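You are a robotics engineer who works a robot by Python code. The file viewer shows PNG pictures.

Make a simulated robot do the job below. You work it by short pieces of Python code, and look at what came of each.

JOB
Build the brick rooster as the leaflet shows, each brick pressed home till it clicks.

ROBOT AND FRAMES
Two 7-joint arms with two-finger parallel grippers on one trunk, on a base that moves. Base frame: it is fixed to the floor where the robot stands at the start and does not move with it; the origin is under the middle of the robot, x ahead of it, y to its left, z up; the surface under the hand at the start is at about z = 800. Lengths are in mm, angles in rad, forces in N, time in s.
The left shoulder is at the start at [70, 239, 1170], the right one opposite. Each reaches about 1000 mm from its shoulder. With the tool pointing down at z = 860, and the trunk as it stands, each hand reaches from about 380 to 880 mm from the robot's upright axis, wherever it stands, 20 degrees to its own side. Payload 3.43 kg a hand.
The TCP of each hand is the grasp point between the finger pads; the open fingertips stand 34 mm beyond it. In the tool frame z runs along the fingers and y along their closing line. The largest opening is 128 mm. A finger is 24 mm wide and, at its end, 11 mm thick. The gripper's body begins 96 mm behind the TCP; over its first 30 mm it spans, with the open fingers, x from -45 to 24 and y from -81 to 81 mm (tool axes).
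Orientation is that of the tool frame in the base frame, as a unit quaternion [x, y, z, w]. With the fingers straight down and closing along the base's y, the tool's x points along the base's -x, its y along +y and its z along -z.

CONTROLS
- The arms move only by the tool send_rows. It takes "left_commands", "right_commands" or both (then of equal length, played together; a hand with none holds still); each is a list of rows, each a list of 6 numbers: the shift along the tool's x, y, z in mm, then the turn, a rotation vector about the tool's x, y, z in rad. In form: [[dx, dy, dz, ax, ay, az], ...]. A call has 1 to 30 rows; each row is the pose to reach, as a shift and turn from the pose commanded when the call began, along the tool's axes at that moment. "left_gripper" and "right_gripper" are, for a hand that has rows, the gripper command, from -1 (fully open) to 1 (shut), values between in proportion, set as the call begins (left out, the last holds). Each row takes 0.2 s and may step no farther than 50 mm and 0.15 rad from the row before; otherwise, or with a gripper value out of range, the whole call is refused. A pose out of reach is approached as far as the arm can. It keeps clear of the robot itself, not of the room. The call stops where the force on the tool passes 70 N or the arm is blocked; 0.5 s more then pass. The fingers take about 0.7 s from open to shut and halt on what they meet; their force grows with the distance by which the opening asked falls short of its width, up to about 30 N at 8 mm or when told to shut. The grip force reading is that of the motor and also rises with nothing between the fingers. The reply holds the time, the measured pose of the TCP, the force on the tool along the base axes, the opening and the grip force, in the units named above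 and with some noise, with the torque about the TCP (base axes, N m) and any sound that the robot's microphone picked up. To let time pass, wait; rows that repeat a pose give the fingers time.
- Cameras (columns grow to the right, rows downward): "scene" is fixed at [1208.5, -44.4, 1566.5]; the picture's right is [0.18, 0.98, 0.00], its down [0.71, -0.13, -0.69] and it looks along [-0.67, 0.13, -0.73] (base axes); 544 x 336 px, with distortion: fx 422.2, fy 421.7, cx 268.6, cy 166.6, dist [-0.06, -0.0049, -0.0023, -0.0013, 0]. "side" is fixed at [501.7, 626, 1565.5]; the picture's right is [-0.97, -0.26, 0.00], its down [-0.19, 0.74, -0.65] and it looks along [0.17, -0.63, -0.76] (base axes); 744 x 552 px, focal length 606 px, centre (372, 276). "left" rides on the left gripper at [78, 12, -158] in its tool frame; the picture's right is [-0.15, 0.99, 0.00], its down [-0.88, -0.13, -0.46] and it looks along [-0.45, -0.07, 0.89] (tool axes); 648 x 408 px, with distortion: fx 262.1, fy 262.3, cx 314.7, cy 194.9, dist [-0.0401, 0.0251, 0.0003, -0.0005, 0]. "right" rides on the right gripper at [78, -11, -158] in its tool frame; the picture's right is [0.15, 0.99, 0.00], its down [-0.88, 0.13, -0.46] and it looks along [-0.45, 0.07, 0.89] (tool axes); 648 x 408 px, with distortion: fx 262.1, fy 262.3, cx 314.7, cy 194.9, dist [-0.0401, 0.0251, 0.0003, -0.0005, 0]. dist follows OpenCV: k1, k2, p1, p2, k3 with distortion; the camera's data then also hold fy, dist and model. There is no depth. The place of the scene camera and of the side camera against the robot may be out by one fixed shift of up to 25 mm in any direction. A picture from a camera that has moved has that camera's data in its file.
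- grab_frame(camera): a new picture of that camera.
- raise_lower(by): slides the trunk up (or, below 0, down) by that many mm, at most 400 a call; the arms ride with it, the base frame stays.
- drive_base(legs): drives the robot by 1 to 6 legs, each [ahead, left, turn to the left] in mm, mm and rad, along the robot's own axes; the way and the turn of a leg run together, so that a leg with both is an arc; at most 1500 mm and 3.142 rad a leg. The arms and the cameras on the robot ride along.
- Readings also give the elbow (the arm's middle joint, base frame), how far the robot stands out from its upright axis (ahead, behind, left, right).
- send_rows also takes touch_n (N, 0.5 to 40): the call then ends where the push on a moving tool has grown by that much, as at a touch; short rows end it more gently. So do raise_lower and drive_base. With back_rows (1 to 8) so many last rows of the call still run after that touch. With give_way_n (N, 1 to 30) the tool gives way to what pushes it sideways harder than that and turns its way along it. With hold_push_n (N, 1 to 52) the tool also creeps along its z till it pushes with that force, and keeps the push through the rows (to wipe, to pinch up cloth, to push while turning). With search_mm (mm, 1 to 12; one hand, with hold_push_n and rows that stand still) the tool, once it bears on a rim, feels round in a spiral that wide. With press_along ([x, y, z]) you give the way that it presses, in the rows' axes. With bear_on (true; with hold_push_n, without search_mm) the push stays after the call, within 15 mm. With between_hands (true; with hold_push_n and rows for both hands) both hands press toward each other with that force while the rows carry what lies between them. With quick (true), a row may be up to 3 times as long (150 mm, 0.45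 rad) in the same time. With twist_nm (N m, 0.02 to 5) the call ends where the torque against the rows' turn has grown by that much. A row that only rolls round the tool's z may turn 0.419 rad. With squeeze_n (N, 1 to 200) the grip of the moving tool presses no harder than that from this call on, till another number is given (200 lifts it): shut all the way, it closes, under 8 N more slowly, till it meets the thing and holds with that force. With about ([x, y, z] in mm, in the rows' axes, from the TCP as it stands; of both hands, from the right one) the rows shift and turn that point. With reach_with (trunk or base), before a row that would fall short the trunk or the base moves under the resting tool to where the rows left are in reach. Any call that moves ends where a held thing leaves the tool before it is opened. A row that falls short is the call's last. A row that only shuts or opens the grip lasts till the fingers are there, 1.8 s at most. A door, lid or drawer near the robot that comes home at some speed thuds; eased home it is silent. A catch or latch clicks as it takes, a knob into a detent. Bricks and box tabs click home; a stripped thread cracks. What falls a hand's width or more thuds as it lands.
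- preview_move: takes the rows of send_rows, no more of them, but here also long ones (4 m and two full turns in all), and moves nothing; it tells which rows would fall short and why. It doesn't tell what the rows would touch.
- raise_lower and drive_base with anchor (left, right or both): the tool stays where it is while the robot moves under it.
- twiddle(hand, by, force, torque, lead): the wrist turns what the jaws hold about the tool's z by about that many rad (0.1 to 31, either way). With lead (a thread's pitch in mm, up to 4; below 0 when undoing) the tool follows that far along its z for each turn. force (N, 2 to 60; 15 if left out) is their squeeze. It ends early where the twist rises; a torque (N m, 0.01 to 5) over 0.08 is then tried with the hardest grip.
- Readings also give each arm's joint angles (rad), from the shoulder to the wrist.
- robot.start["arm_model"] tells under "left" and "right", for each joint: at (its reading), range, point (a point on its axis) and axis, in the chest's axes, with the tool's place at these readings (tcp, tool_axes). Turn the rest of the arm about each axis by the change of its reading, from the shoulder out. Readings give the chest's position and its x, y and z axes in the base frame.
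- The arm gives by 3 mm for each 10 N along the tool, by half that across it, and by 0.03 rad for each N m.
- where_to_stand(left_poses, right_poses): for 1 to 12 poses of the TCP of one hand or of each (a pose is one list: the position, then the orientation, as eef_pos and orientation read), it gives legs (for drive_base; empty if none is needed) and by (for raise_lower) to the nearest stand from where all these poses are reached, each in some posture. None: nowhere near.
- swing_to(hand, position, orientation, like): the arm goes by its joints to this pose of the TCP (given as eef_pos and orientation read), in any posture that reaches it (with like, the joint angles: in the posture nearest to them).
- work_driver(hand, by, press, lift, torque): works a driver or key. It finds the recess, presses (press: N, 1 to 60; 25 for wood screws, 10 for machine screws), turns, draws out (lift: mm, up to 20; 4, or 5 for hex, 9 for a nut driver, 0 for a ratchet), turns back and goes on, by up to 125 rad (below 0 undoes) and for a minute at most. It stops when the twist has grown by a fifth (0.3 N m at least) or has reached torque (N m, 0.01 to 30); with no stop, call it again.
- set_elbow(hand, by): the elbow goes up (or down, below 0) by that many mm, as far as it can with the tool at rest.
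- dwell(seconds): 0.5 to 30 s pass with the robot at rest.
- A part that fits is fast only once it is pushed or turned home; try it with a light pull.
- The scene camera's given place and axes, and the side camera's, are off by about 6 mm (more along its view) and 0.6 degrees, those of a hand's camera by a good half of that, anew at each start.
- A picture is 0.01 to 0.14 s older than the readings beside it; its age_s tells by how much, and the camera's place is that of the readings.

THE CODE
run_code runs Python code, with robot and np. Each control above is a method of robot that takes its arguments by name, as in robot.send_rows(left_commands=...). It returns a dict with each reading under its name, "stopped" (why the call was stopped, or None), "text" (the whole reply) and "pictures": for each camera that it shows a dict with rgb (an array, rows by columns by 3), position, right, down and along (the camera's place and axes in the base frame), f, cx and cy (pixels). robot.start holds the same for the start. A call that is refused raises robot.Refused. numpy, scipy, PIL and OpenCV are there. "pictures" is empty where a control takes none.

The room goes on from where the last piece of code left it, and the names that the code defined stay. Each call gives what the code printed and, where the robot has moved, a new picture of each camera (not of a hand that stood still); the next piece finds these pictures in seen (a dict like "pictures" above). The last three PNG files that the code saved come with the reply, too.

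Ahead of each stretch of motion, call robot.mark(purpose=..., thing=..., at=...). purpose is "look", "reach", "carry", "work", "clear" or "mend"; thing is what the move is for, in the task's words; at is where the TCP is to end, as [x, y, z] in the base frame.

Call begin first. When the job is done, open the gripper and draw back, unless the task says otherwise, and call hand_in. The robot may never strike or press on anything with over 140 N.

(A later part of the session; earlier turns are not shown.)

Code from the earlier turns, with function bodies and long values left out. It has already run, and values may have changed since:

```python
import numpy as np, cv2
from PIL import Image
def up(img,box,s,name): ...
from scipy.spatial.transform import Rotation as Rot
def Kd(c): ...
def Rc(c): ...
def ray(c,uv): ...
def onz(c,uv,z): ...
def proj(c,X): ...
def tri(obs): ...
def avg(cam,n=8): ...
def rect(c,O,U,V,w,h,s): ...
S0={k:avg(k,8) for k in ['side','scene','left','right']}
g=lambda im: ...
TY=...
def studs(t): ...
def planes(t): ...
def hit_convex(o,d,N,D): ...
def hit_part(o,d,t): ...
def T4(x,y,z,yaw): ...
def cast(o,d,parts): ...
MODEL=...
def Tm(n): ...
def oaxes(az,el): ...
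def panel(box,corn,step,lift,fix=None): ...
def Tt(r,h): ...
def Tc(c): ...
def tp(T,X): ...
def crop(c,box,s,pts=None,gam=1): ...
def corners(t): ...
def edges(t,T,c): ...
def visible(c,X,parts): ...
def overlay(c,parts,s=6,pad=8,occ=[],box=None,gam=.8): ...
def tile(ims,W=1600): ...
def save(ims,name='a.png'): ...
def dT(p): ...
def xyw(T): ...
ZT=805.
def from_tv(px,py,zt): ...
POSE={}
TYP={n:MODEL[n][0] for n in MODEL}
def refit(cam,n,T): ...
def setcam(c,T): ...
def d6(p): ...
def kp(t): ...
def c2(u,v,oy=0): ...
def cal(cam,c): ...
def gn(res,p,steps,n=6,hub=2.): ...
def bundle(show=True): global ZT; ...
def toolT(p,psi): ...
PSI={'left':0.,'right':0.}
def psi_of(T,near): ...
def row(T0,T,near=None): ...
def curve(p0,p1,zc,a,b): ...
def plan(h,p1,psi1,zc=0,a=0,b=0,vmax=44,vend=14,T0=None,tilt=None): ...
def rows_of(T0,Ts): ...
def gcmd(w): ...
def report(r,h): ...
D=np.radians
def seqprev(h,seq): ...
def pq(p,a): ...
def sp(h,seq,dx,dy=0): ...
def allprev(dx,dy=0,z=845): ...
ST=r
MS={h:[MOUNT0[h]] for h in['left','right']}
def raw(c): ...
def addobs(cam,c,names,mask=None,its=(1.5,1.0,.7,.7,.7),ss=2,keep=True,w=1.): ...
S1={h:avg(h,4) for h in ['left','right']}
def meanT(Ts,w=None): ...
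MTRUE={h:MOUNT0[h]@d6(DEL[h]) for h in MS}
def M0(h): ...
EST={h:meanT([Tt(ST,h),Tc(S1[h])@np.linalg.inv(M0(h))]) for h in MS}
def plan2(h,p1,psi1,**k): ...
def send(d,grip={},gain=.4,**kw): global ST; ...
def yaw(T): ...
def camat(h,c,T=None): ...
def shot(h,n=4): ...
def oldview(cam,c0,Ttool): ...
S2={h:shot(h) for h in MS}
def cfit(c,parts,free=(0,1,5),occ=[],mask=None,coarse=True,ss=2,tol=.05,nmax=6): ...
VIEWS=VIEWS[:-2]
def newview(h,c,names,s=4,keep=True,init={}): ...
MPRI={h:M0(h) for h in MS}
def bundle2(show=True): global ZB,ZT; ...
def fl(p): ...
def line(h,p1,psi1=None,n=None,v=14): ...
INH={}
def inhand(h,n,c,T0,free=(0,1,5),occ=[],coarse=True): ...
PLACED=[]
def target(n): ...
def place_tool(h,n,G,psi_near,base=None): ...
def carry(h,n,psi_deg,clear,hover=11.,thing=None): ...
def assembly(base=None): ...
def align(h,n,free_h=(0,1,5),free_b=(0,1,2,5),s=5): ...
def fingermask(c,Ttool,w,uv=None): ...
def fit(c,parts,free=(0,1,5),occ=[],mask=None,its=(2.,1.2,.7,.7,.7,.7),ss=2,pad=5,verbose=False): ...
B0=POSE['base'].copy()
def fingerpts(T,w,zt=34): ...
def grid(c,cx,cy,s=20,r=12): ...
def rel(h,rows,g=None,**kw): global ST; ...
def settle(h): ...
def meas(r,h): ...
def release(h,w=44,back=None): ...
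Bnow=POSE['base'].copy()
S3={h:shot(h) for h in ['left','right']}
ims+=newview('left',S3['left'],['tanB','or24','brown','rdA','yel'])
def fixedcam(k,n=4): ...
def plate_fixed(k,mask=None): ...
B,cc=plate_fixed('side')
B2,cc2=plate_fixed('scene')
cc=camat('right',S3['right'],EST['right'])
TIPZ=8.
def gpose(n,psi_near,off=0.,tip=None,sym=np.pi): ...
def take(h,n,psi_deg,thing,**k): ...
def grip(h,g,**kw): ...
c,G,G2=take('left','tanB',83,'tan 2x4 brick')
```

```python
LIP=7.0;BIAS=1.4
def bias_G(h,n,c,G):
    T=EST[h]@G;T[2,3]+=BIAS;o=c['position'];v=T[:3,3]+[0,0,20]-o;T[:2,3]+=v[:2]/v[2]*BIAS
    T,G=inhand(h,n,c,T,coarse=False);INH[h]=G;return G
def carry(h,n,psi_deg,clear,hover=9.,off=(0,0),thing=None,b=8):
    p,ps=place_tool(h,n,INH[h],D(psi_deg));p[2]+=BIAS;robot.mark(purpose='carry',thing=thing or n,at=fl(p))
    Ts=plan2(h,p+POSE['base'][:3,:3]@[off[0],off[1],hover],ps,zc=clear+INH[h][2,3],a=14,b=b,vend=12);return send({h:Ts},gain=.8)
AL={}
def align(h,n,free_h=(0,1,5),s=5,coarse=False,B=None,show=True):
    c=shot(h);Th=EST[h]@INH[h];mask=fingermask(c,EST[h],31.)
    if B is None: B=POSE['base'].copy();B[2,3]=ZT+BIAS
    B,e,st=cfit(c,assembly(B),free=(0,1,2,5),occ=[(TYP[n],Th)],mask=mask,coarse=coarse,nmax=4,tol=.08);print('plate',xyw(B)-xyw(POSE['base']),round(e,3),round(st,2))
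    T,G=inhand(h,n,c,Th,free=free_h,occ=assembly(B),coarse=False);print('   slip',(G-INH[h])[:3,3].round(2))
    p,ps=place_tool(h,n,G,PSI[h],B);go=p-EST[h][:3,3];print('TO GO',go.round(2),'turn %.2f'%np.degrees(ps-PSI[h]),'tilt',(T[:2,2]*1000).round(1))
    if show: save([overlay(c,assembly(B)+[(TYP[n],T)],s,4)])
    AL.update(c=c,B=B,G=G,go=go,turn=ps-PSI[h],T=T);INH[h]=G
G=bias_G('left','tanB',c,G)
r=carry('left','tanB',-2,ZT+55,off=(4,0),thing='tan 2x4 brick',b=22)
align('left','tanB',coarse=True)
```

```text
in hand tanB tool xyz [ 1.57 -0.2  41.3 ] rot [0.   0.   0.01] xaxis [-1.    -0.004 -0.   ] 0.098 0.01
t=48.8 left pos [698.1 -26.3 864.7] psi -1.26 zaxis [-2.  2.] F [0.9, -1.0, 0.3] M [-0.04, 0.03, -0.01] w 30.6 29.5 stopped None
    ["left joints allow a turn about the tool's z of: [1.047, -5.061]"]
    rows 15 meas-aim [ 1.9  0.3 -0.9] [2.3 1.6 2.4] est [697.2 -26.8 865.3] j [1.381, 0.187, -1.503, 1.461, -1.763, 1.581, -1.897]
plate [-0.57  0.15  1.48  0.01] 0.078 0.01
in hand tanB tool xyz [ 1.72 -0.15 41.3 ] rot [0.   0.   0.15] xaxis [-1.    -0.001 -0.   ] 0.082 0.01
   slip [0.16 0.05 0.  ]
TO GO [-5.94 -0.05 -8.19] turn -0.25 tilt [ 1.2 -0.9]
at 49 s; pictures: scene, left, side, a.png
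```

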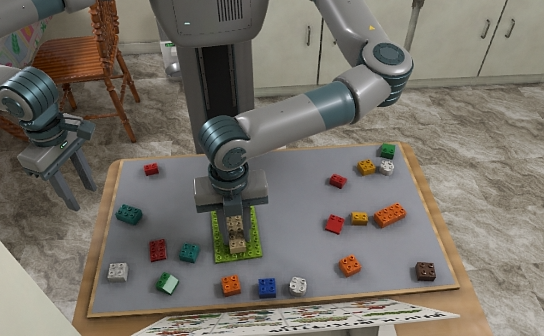

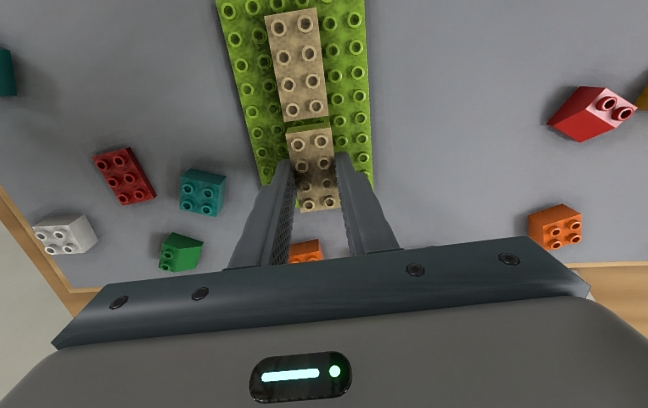

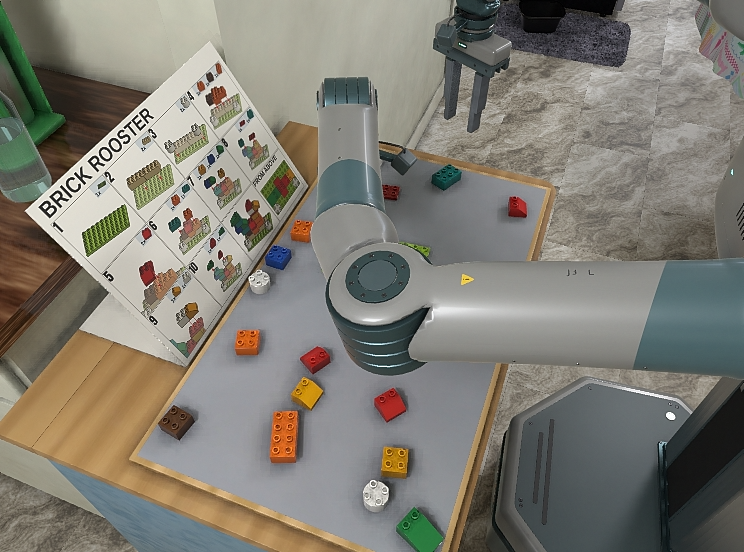

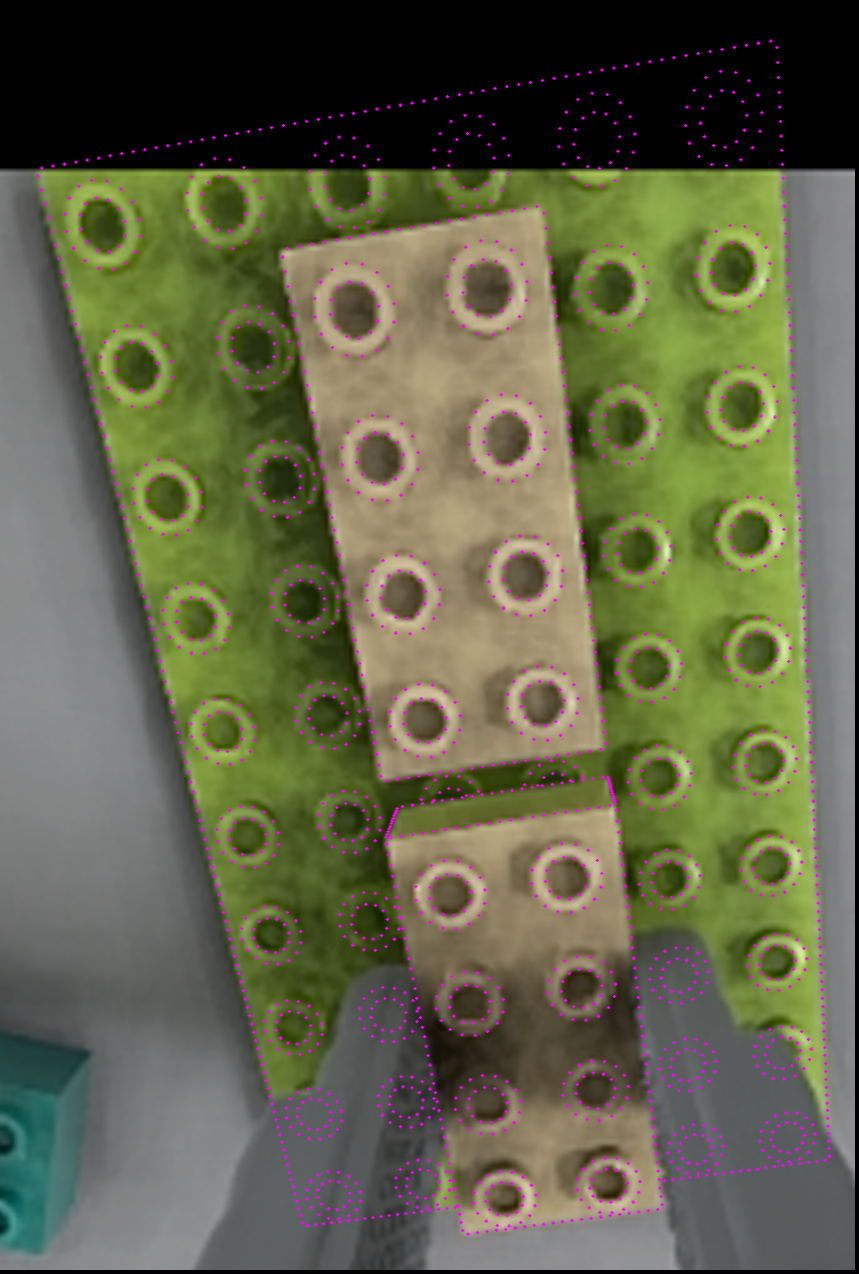

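```python
def nudge(h,extra=(0,0,0),dz=-1.5,n=2):
    g_=AL['go'].copy();g_[2]=dz;g_+=extra;T=T4(*g_,0)@EST[h];T[:3,:3]=Rot.from_euler('z',AL['turn']).as_matrix()@T[:3,:3]
    Ts=[meanT([EST[h],T],[.3,.7]),T] if n==2 else [T]
    return send({h:Ts},gain=.8)
h='left'
robot.mark(purpose='work',thing='tan 2x4 brick',at=fl(EST[h][:3,3]+AL['go']))
r=nudge(h,(-.3,0,0));align(h,'tanB',B=AL['B'],show=False)
```

```text
t=49.6 left pos [691.3 -27.3 865.5] psi -1.83 zaxis [-2.  2.] F [-0.8, -0.3, 0.2] M [0.01, -0.02, 0.03] w 30.6 30.2 stopped None
    ["left joints allow a turn about the tool's z of: [1.047, -5.061]"]
    rows 2 meas-aim [0.1 0.  1. ] [-0.9  0.8 -3.7] est [691.  -26.9 864.6] j [1.379, 0.194, -1.504, 1.485, -1.765, 1.583, -1.887]
plate [-0.49 -0.53  1.76  0.03] 0.079 0.01
in hand tanB tool xyz [ 1.72 -0.15 41.3 ] rot [ 0. -0.  0.] xaxis [-1.    -0.001 -0.   ] 0.083 0.01
   slip [ 0. -0. -0.]
TO GO [ 0.28 -0.7  -7.2 ] turn 0.19 tilt [ 1.9 -0.2]
at 50 s; pictures: scene, left, side
```

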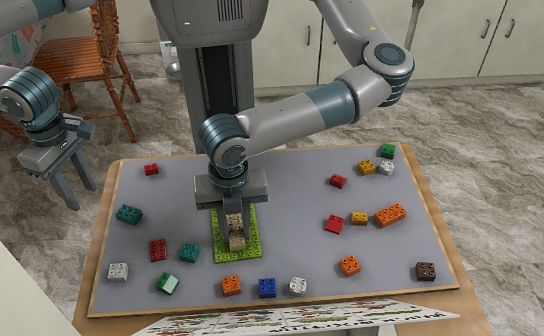

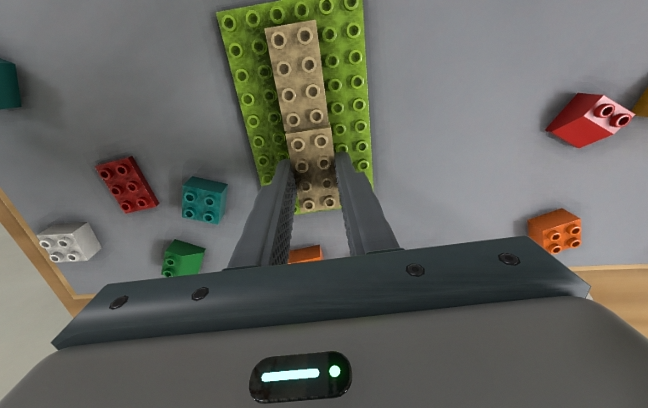

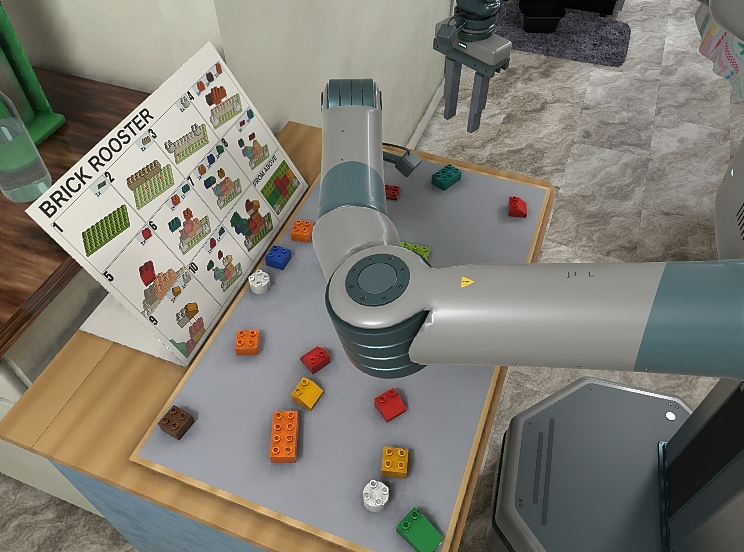

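```python
def press(h,F,n=6,corr=True,extra=(0,0,0)):
    g_=AL['go']*[1,1,0]*corr+extra;T=T4(*g_,0)@EST[h];T[:3,:3]=Rot.from_euler('z',AL['turn']*corr).as_matrix()@T[:3,:3]
    z0=EST[h][2,3];r=rel(h,[row(EST[h],T)]*n,hold_push_n=F);print('sank %.1f of %.1f'%(z0-EST[h][2,3],-AL['go'][2]),'CLICK' if 'click' in r['text'] else 'no click');return r
r=press(h,34,7);align(h,'tanB',B=AL['B'])
```

```text
t=51.2 left pos [689.9 -27.2 857.7] psi -1.60 zaxis [0.1 6. ] F [-3.1, 5.1, 35.2] M [0.17, 0.23, 0.01] w 30.6 29.9 stopped None
    ["left joints allow a turn about the tool's z of: [1.047, -5.061]", 'heard: click']
    est [690.4 -26.9 857.4] mean F [-1.79, 3.38, 21.81]
sank 7.2 of 7.2 CLICK
plate [-1.34  0.38  1.47  0.1 ] 0.079 0.01
in hand tanB tool xyz [ 1.68 -0.08 41.3 ] rot [ 0.   -0.    0.03] xaxis [-1.    -0.001 -0.   ] 0.086 0.0
   slip [-0.04  0.08  0.  ]
TO GO [ 0.06  0.22 -0.27] turn 0.06 tilt [ 0.1 -4. ]
at 51 s; pictures: scene, left, side, a.png
```

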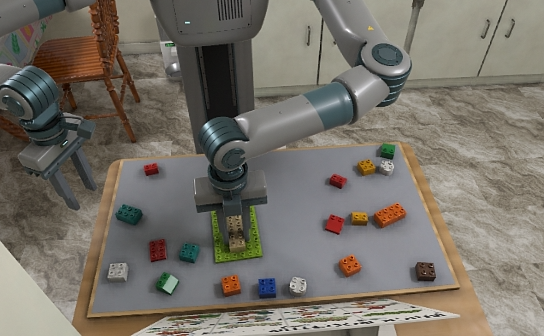

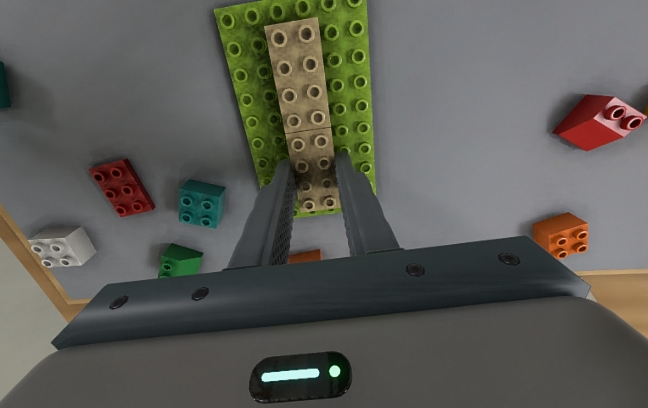

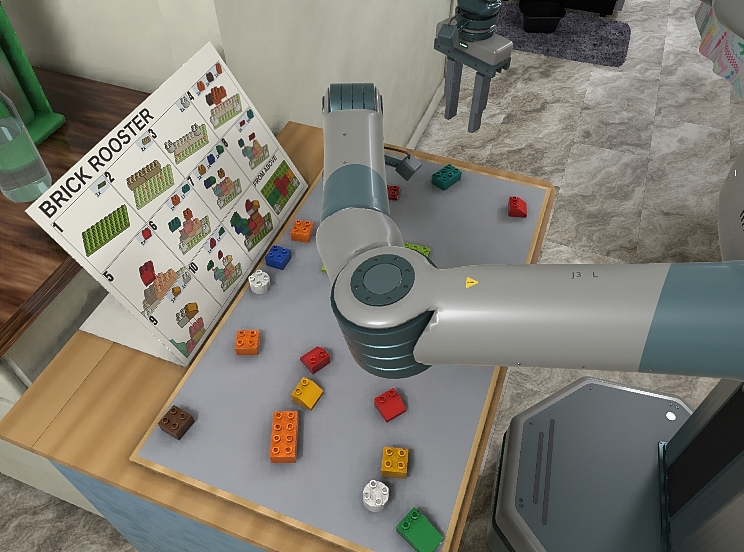

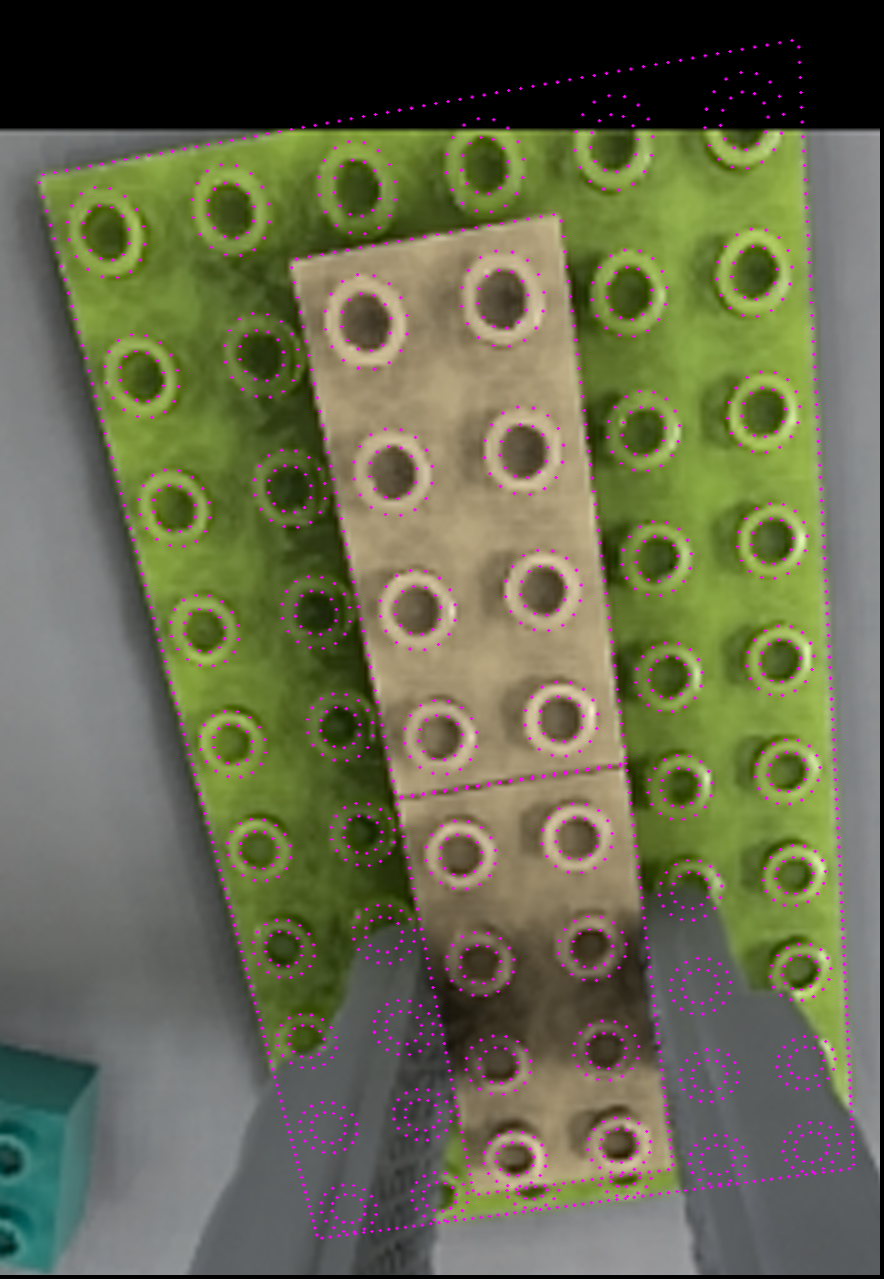

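```python
def release(h,w=44,back=None):
    F=ST[h+'_ft_force'][2];b=back if back is not None else max(0,F)*.41+.5
    rel(h,[[0,0,-b*.6],[0,0,-b]]);rel(h,[[0,0,0]],gcmd(w))
def done(h,n,thing,w=44):
    PLACED.append(n);B=AL['B'].copy();B[2,3]=ZT;POSE['base']=B
    robot.mark(purpose='clear',thing=thing,at=fl(EST[h][:3,3]+[0,0,25]));release(h,w)
def goto(h,n,psi_deg,thing,zc=900,a=22,up_=32,**k):
    p,ps=gpose(n,psi_deg,**k);robot.mark(purpose='reach',thing=thing,at=fl(p))
    send({h:plan2(h,p+[0,0,up_],ps,zc=zc,a=a,b=6,vend=20)},gain=.9)
    return look(h,n)
def look(h,n):
    c=shot(h);mask=fingermask(c,EST[h],ST[h+'_grip_width']);T,e,st=cfit(c,[(TYP[n],POSE[n])],mask=mask,ss=3);print('seen',n,xyw(T)-xyw(POSE[n]),round(e,3),round(st,2))
    SEEN[n]=T;save([overlay(c,[(TYP[n],T)],6,40)]);return c
SEEN={}
def take(h,n,thing,psi_deg=None,**k):
    P_=POSE[n];POSE[n]=SEEN.get(n,P_);p,ps=gpose(n,np.degrees(PSI[h]) if psi_deg is None else psi_deg,**k);robot.mark(purpose='reach',thing=thing,at=fl(p))
    send({h:line(h,p,ps)},gain=.8);grip(h,1.)
    c=shot(h);T,G=inhand(h,n,c,POSE[n],coarse=True);print('moved',xyw(T)-xyw(POSE[n]))
    T2,G2=inhand(h,n,c,T,free=(0,1,2,5),coarse=False);G=bias_G(h,n,c,G)
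    save([overlay(c,[(TYP[n],EST[h]@G)],7,22)],'b.png');return c
done('left','tanB','tan 2x4 brick',44)
c=goto('left','rdA',76,'white round brick',sym=np.pi/2)
```

```text
t=51.9 left pos [690.  -27.2 857.8] psi -1.60 zaxis [0.1 6. ] F [-3.4, 2.5, 7.1] M [0.03, -0.12, 0.0] w 30.6 30.2 stopped None
    ["left joints allow a turn about the tool's z of: [1.047, -5.061]"]
    est [690.4 -26.9 857.5] mean F None
t=53.1 left pos [689.8 -27.2 858.1] psi -1.60 zaxis [-1.9  6. ] F [-0.2, 0.1, -0.4] M [-0.01, 0.0, 0.02] w 44.4 0.1 stopped None
    ["left joints allow a turn about the tool's z of: [1.047, -5.061]"]
    est [689.7 -26.6 858.2] mean F [-0.32, -0.57, -0.04]
t=57.1 left pos [560.6 356.9 879.6] psi 76.51 zaxis [ 0.6 -7.2] F [-0.2, -0.6, -0.3] M [-0.01, 0.01, 0.01] w 44.4 0.0 stopped None
    ["left joints allow a turn about the tool's z of: [2.094, -3.84]"]
    rows 14 meas-aim [ 0.7 -1.2 -3.3] [-7.9  0.1  1.3] est [559.9 357.5 878.7] j [1.236, 1.15, -1.356, 2.126, -1.731, 1.555, -0.843]
seen rdA [-0.29 -0.61  0.    0.03] 0.074 0.01
at 57 s; pictures: scene, left, side, a.png
```

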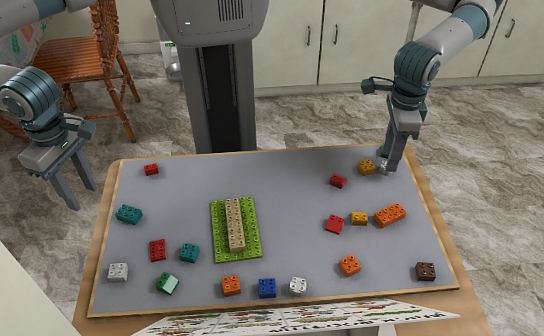

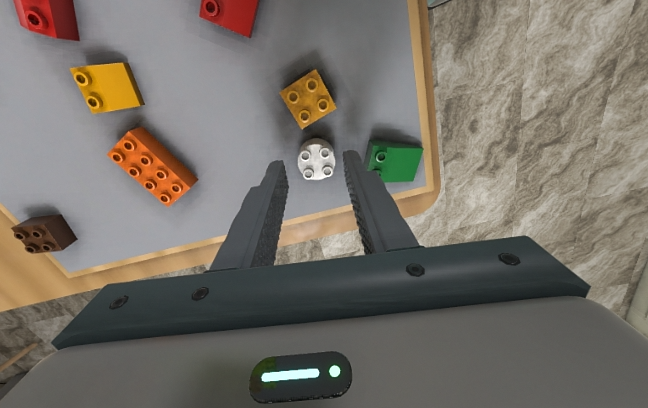

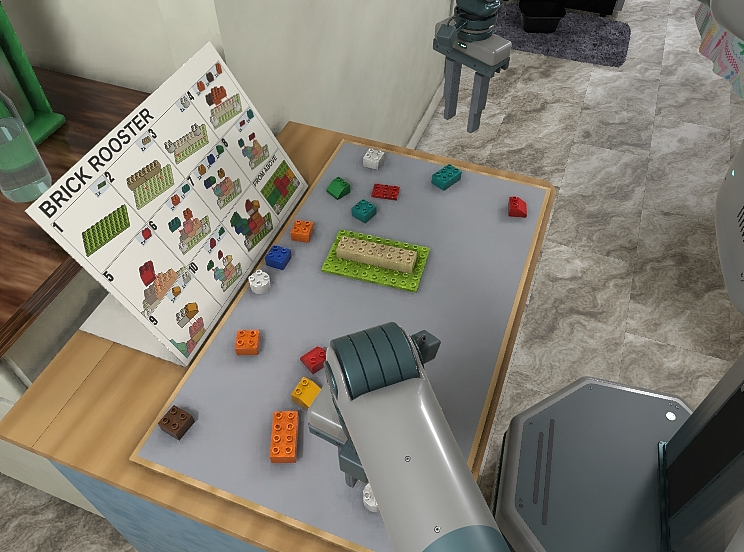

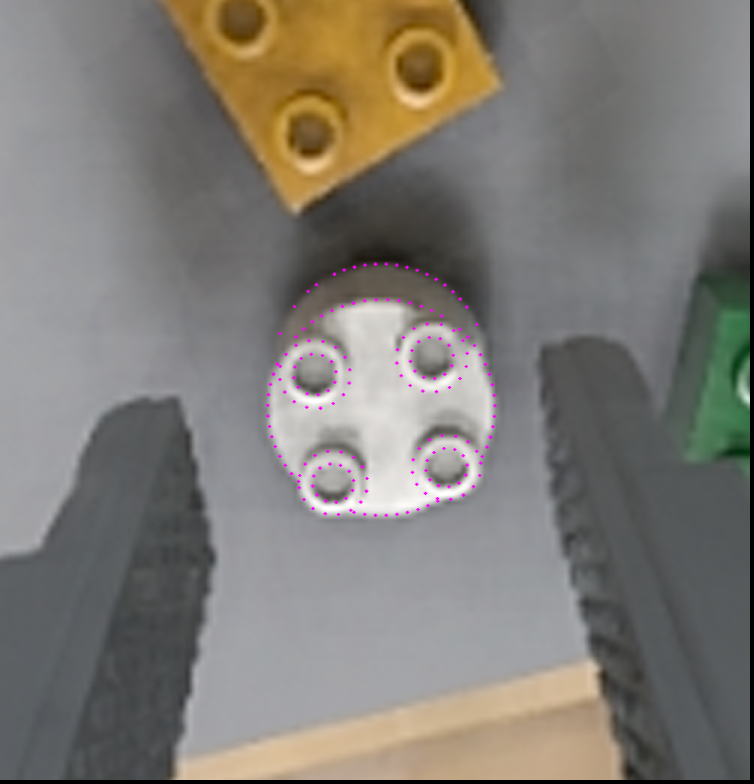

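```python
def room(n,p,ps,w):
    T=toolT(p,ps);X=tp(T,[[x,sg*(w/2+y),34] for sg in(-1,1) for x in np.linspace(-12,12,13) for y in np.linspace(0,12,5)]);out=[]
    for m in MODEL:
        if m==n or m in PLACED: continue
        L=tp(np.linalg.inv(POSE[m]),X);k=TY[TYP[m]];dd=np.linalg.norm(np.maximum(np.abs(L[:,:2])-[k[0]*8,k[1]*8],0),axis=1).min()
        if dd<25: out.append((m,round(float(dd),1)))
    return out
for n_,a_ in [('rdA',76),('rdB',-21),('or24',106),('brown',-15),('orA',15),('wingF',137),('wingB',144),('teal3',-122),('blue',-7),('orB',4),('gs3',150)]:
    print(n_,room(n_,*gpose(n_,a_,sym=np.pi/2),45))
assert min([d for m,d in room('rdA',*gpose('rdA',76,sym=np.pi/2),45)])>3.5
c=take('left','rdA','white round brick',sym=np.pi/2)
```

```text
rdA [('yel', 22.4), ('gs3', 7.4)]
rdB [('blue', 6.9)]
or24 []
brown []
orA []
wingF []
wingB [('beak', 7.9)]
teal3 []
blue [('rdB', 5.5), ('orB', 15.8)]
orB [('blue', 16.9)]
gs3 []
t=58.3 left pos [559.2 359.4 847.7] psi 76.51 zaxis [-1.2  1.6] F [0.7, 0.8, -0.3] M [-0.02, -0.01, -0.01] w 44.4 0.0 stopped None
    ["left joints allow a turn about the tool's z of: [2.094, -3.84]"]
    rows 3 meas-aim [ 0.2  0.7 -1.8] [1.2 1.3 1.6] est [559.  358.7 848.5] j [1.215, 1.147, -1.414, 2.11, -1.784, 1.501, -0.845]
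t=59.1 left pos [559.5 359.  847.9] psi 76.51 zaxis [-2.8  0.3] F [-0.6, -0.6, 0.3] M [0.01, -0.02, -0.04] w 30.0 29.3 stopped None
    ["left joints allow a turn about the tool's z of: [2.094, -3.84]"]
    rows 1 meas-aim [ 0.3 -0.2 -0.2] [-0.5  1.4  0.4] est [559.2 358.6 848.4] j [1.216, 1.145, -1.414, 2.108, -1.784, 1.501, -0.845]
in hand rdA tool xyz [ 1.8  -0.06 40.48] rot [ 0.    0.   -0.19] xaxis [ 0.005 -1.    -0.002] 0.084 0.02
moved [-0.1  -1.27  0.   -0.2 ]
in hand rdA tool xyz [ 1.59 -0.1  40.91] rot [0. 0. 0.] xaxis [ 0.005 -1.    -0.002] 0.082 0.14
in hand rdA tool xyz [ 2.36 -0.04 39.08] rot [ 0.   0.  -0.2] xaxis [ 0.008 -1.    -0.002] 0.085 0.01
at 59 s; pictures: scene, left, side, b.png
```

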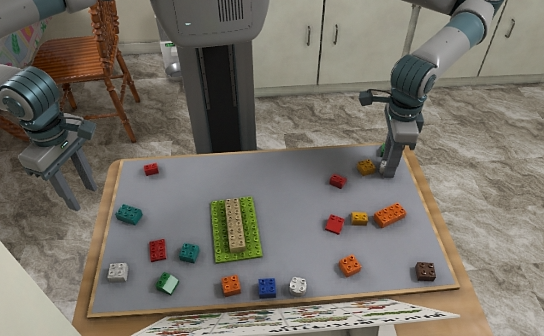

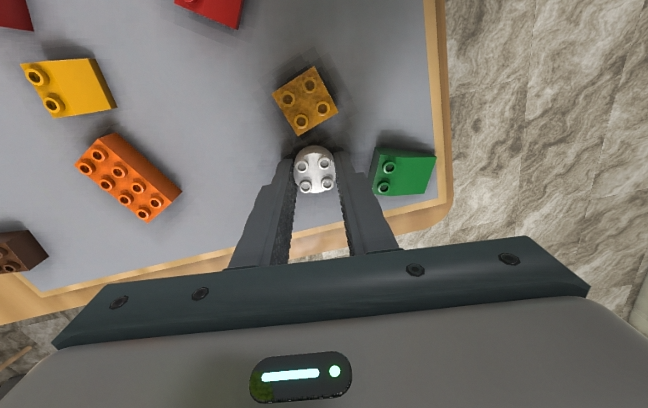

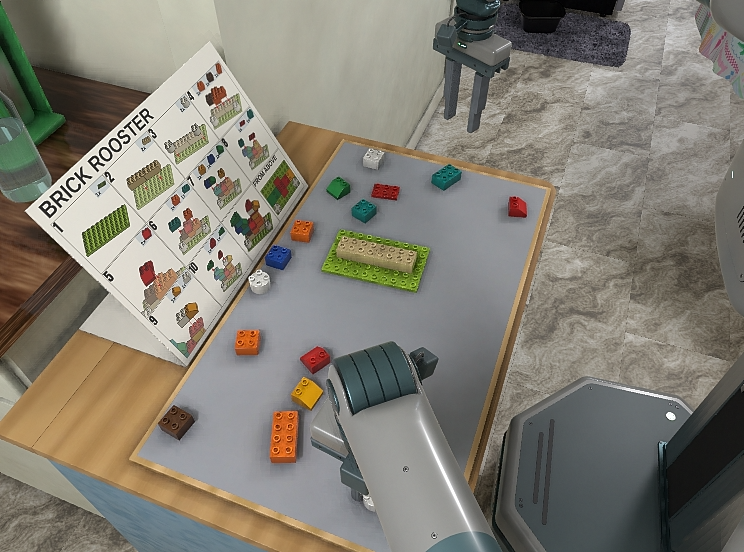

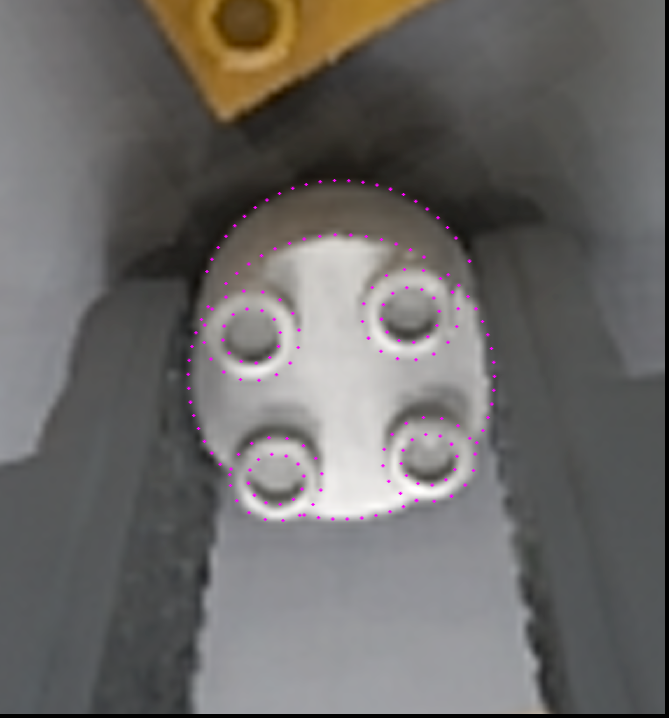

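```python
TIPZ=9.
r=carry('left','rdA',88,ZT+55,off=(0,-3),thing='white round brick',b=22)
align('left','rdA',coarse=True)
```

```text
t=62.9 left pos [590.4 -57.6 861.4] psi 88.87 zaxis [2.9 2.8] F [0.2, -0.1, -0.9] M [-0.02, -0.01, 0.01] w 30.0 30.3 stopped None
    ["left joints allow a turn about the tool's z of: [2.967, -3.142]"]
    rows 14 meas-aim [-1.6 -1.6 -2. ] [ 2.2 -3.3 -1.2] est [590.5 -58.  862.2] j [1.299, 0.171, -1.464, 1.773, -1.831, 1.679, -0.017]
plate [ 0.29 -0.47  2.02 -0.03] 0.1 0.13
in hand rdA tool xyz [ 2.3  -0.12 39.08] rot [-0.    0.    0.47] xaxis [ 0.    -1.    -0.002] 0.089 0.02
   slip [-0.06 -0.08 -0.  ]
TO GO [ 1.61  3.78 -6.77] turn -0.44 tilt [-4.5 -1.4]
at 63 s; pictures: scene, left, side, a.png
```

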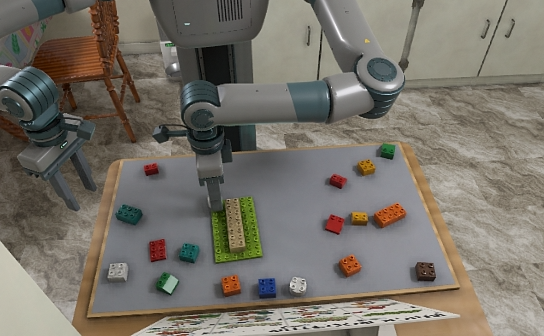

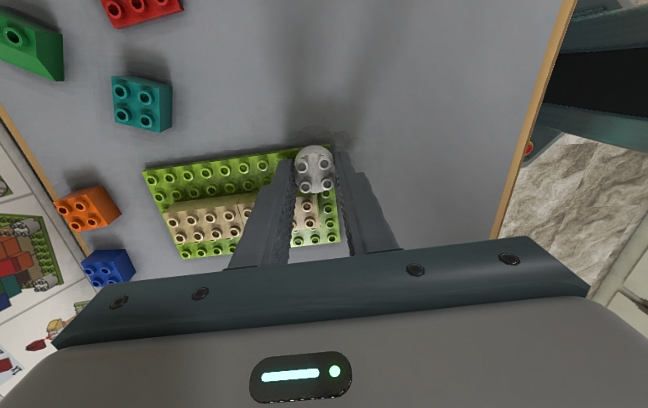

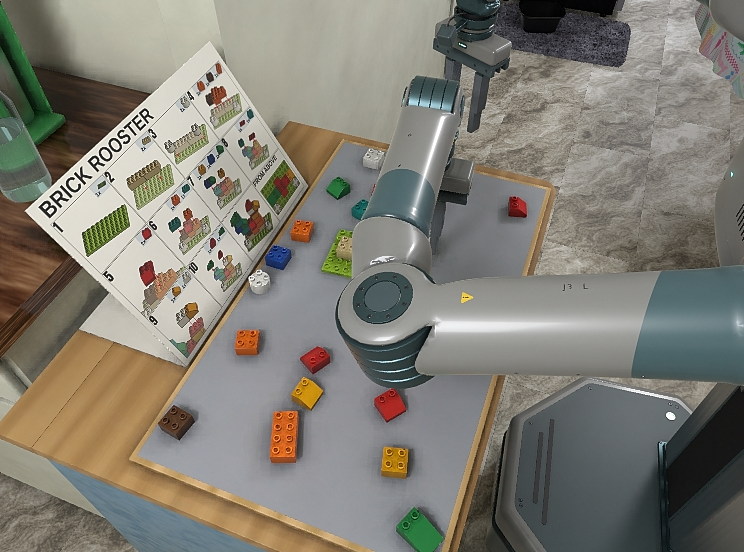

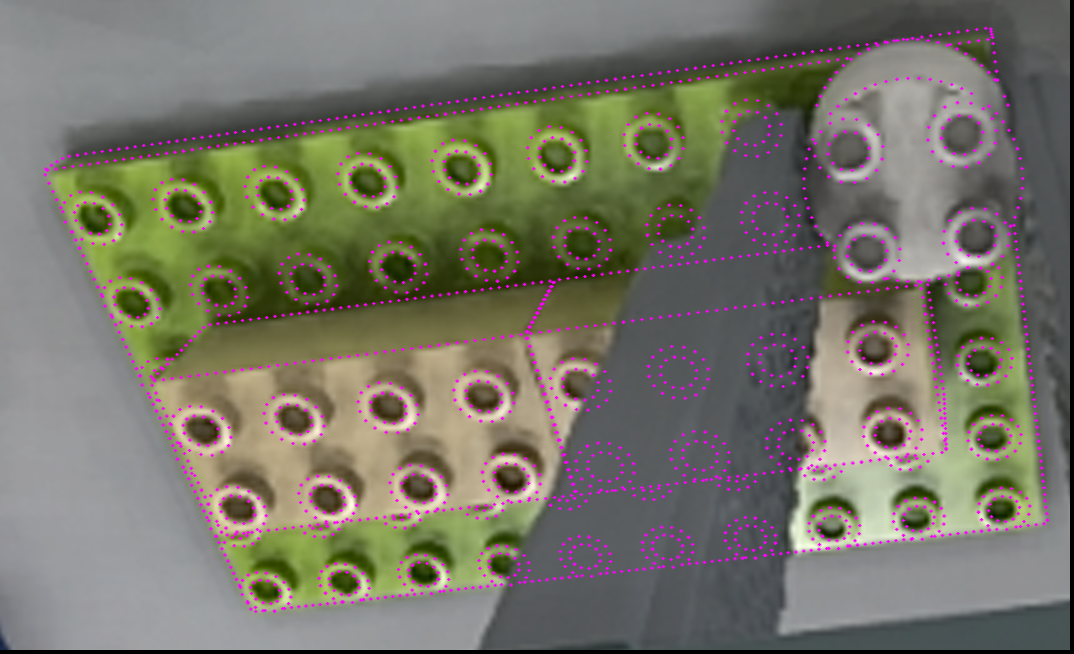

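```python
def seat(h,n,thing,F,rows=6,extra=(0,0,0),tol=1.1,free_h=(0,1,5)):
    robot.mark(purpose='work',thing=thing,at=fl(EST[h][:3,3]+AL['go']))
    if np.linalg.norm(AL['go'][:2])>tol or abs(AL['turn'])>D(1.2):
        nudge(h,extra,dz=min(0,AL['go'][2]+7.));align(h,n,B=AL['B'],show=False,free_h=free_h)
        if np.linalg.norm(AL['go'][:2])>tol+.3: print('NOT PRESSED: still off');return False
    r=press(h,F,rows);align(h,n,B=AL['B'],free_h=free_h);return 'click' in r['text']
ok=seat('left','rdA','white round brick',22)
```

```text
t=63.7 left pos [593.3 -54.7 862.6] psi 88.22 zaxis [2.9 2.8] F [-0.7, -0.2, -0.1] M [0.0, -0.01, 0.0] w 30.0 30.2 stopped None
    ["left joints allow a turn about the tool's z of: [2.967, -3.142]"]
    rows 2 meas-aim [ 0.5 -0.4  0.4] [ 0.6  0.3 -2.5] est [592.5 -54.5 862.5] j [1.3, 0.18, -1.464, 1.775, -1.829, 1.679, -0.033]
plate [ 0.94 -0.52  1.78 -0.19] 0.091 0.04
in hand rdA tool xyz [ 2.36 -0.11 39.08] rot [ 0.    0.   -0.02] xaxis [ 0.    -1.    -0.002] 0.092 0.03
   slip [ 0.07  0.   -0.  ]
TO GO [ 0.14  0.5  -7.32] turn -0.02 tilt [-4.3 -1.9]
t=65.1 left pos [591.9 -53.7 854.7] psi 88.22 zaxis [-0.  -2.8] F [-1.5, 3.1, 22.4] M [0.05, 0.29, 0.02] w 30.1 29.9 stopped None
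    ["left joints allow a turn about the tool's z of: [2.967, -3.142]", 'heard: click']
    est [592.4 -53.4 854.8] mean F [-0.86, 1.52, 14.48]
sank 7.7 of 7.3 CLICK
plate [ 0.38 -0.05  1.64 -0.13] 0.093 0.04
in hand rdA tool xyz [ 2.36 -0.11 39.08] rot [0.   0.   0.03] xaxis [-0.    -1.    -0.002] 0.087 0.01
   slip [-0.01  0.    0.  ]
TO GO [-0.21 -0.19  0.29] turn 0.01 tilt [-1.9  2.2]
at 65 s; pictures: scene, left, side, a.png
```

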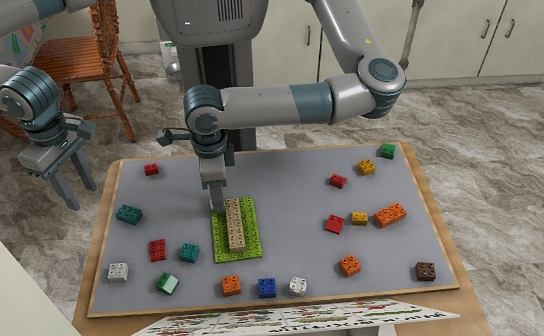

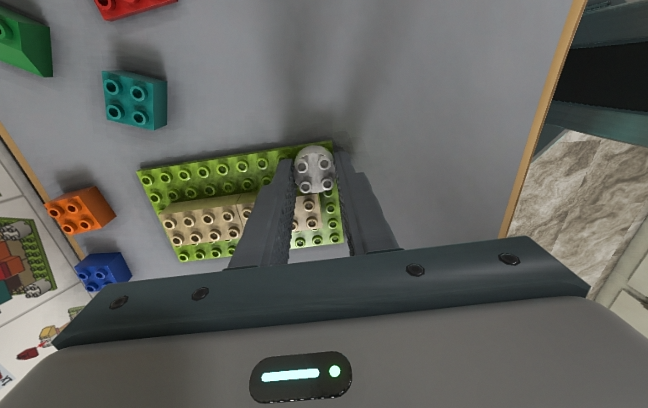

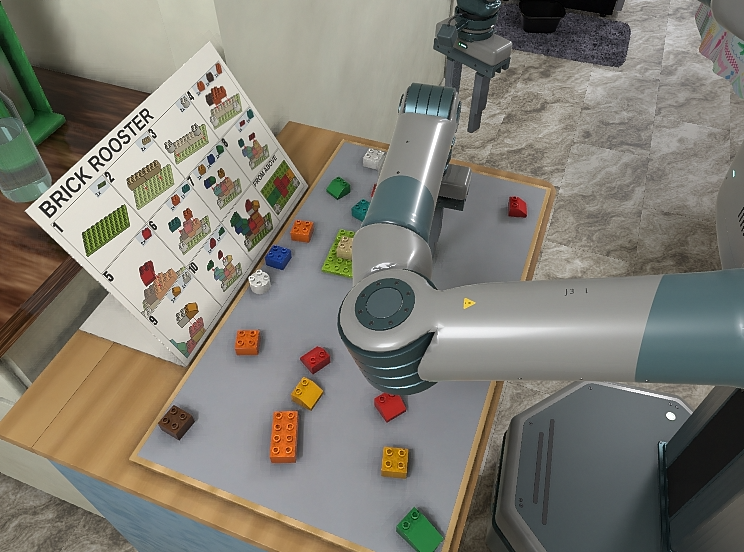

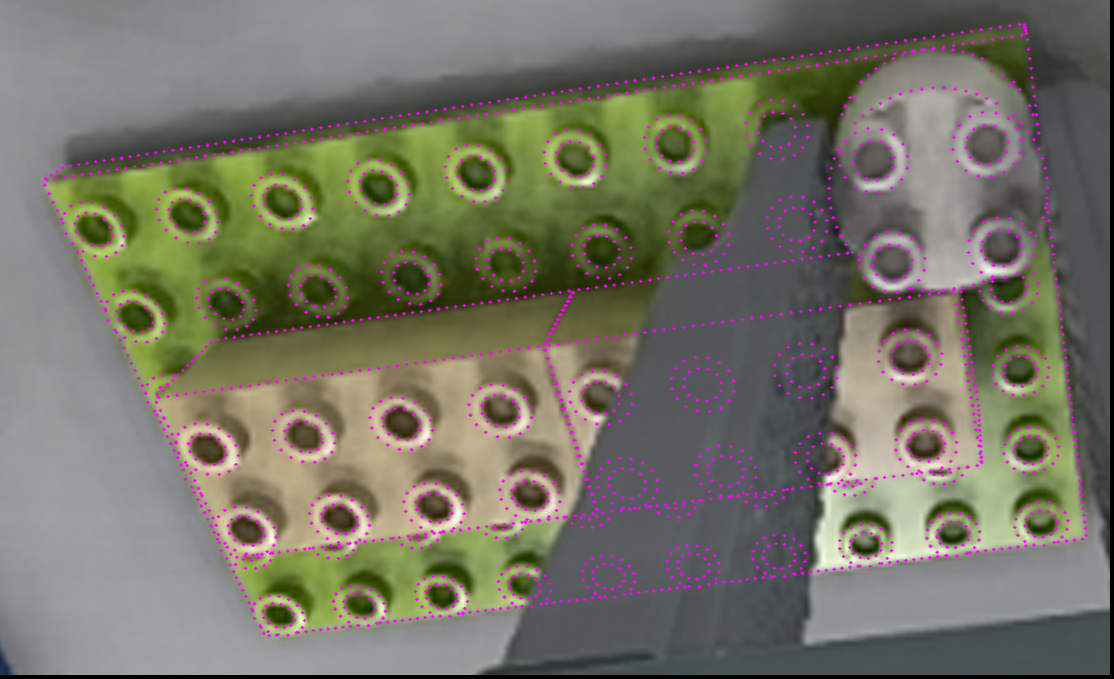

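```python
def goto(h,n,psi_deg,thing,zc=905,a=26,up_=32,g=None,**k):
    p,ps=gpose(n,psi_deg,**k);Ts=plan2(h,p+[0,0,up_],ps,zc=zc,a=a,b=6,vend=20)
    pv=robot.preview_move(**{h+'_commands':rows_of(EST[h],(Ts+[toolT(p,ps)])[-30:])})['text'];print(pv)
    if 'every row is in reach' not in pv: return None
    robot.mark(purpose='reach',thing=thing,at=fl(p));send({h:Ts},{} if g is None else {h:g},gain=.9)
    return look(h,n)
done('left','rdA','white round brick',42)
c=goto('left','rdB',-21,'white round brick',sym=np.pi/2)
```

```text
t=65.8 left pos [592.  -53.8 854.8] psi 88.22 zaxis [-1.4  1.4] F [-0.9, -0.4, 2.5] M [-0.04, 0.11, 0.01] w 30.1 29.7 stopped None
    ["left joints allow a turn about the tool's z of: [2.967, -3.142]"]
    est [592.4 -53.5 854.9] mean F None
t=66.4 left pos [592.3 -53.4 854.8] psi 88.22 zaxis [-1.4  1.4] F [-0.4, 0.1, 0.0] M [0.0, 0.0, -0.02] w 42.1 0.0 stopped None
    ["left joints allow a turn about the tool's z of: [2.967, -3.142]"]
    est [592.1 -54.2 855. ] mean F [-0.04, 0.06, 0.33]
every row is in reach
t=70.2 left pos [824.5  76.5 884.3] psi -21.56 zaxis [-3.6  2.7] F [0.3, 0.7, -0.1] M [0.0, -0.01, 0.0] w 42.1 0.1 stopped None
    ["left joints allow a turn about the tool's z of: [0.175, -5.76]"]
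    rows 16 meas-aim [0.8 3.1 1.3] [2.4 2.2 1.3] est [825.   77.2 884.3] j [1.452, 0.218, -1.506, 1.03, -1.693, 1.543, -2.707]
seen rdB [ 3.28 -2.22  0.   -1.45] 0.131 0.02
at 70 s; pictures: scene, left, side, a.png
```

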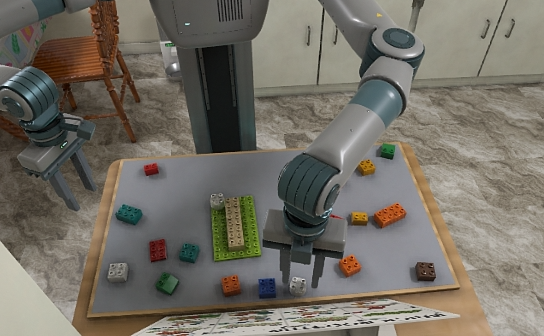

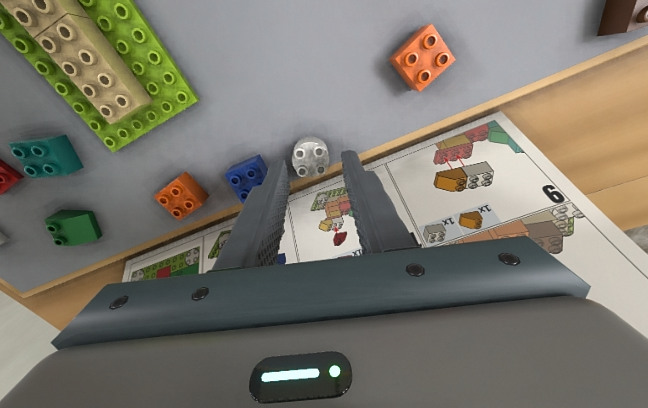

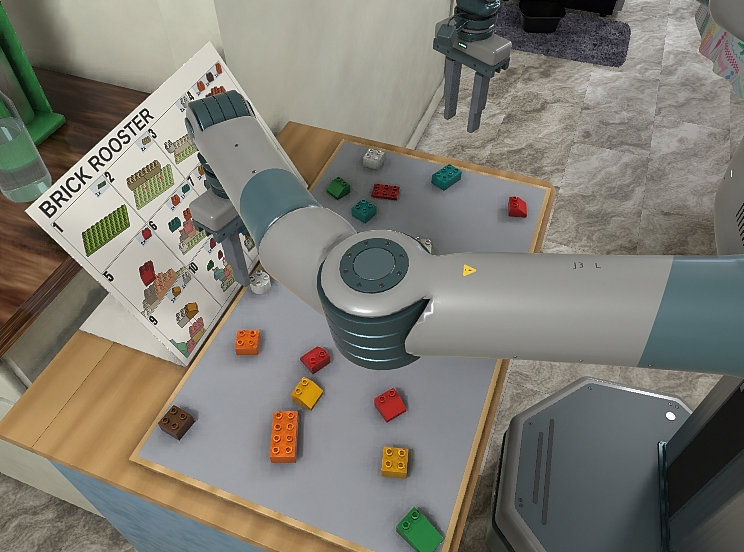

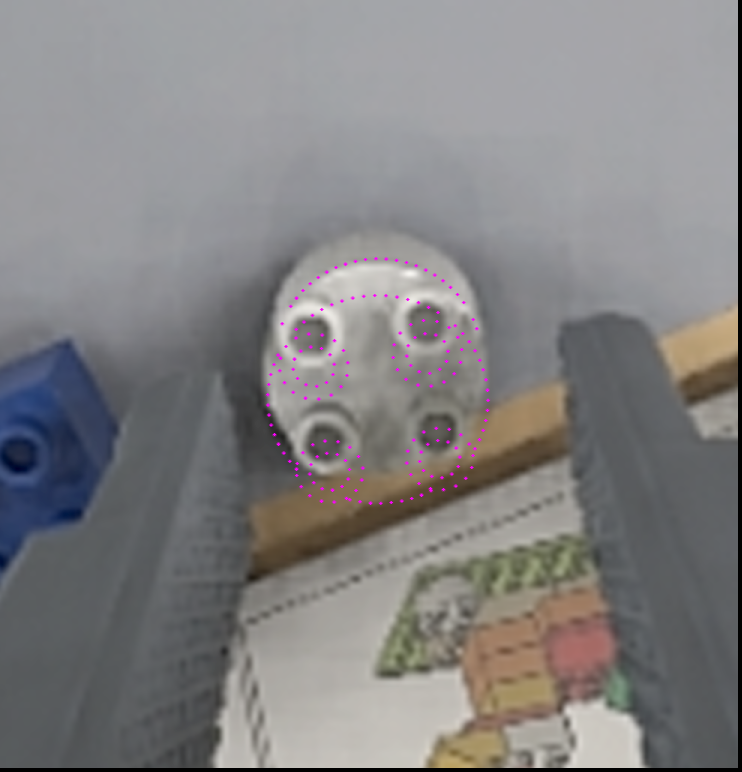

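```python
def mfit(c,t,T0,free=(0,1,5),occ=[],mask=None,r=2.2):
    cand=[]
    for dx,dy in [(0,0),(r,0),(-r,0),(0,r),(0,-r)]:
        T,e,st=fit(c,[(t,T0@T4(dx,dy,0,0))],(0,1,5),occ,mask,(1.5,1.2,.7,.7),2,pad=7);cand.append((e,T))
    T=min(cand,key=lambda q:q[0])[1];return cfit(c,[(t,T)],free=free,occ=occ,mask=mask,coarse=False,ss=3)
def look(h,n):
    c=shot(h);mask=fingermask(c,EST[h],ST[h+'_grip_width']);T,e,st=mfit(c,TYP[n],POSE[n],mask=mask);print('seen',n,xyw(T)-xyw(POSE[n]),round(e,3),round(st,2))
    SEEN[n]=T;save([overlay(c,[(TYP[n],T)],6,40)]);return c
def inhand(h,n,c,T0,free=(0,1,5),occ=[],coarse=True):
    mask=fingermask(c,EST[h],31.,None)
    T,e,st=mfit(c,TYP[n],T0,free,occ,mask) if coarse else cfit(c,[(TYP[n],T0)],free=free,mask=mask,coarse=False,ss=3,occ=occ)
    G=np.linalg.inv(EST[h])@T;print('in hand',n,'tool xyz',G[:3,3].round(2),'rot',np.degrees(Rot.from_matrix(np.linalg.inv(T0[:3,:3])@T[:3,:3]).as_rotvec()).round(2),'xaxis',G[:3,0],round(e,3),round(st,2));return T,G
c=look('left','rdB')
LBL=np.array([876.2,237.9,803.]);LBR=np.array([829.9,-179.2,803.]);LTL=np.array([1027.2,221.9,1063.])
LU=(LBR-LBL)/np.linalg.norm(LBR-LBL);LV=(LBL-LTL)/np.linalg.norm(LBL-LTL)
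def leaf(c,name='c.png',s=3.6,top=100): Image.fromarray(rect(c,LTL+LV*top-LU*5,LU,LV,430,310-top,s)).save(name)
leaf(c)
```

```text
seen rdB [-0.75 -0.27  0.   -2.3 ] 0.098 0.02
at 70 s; pictures: a.png, c.png
```

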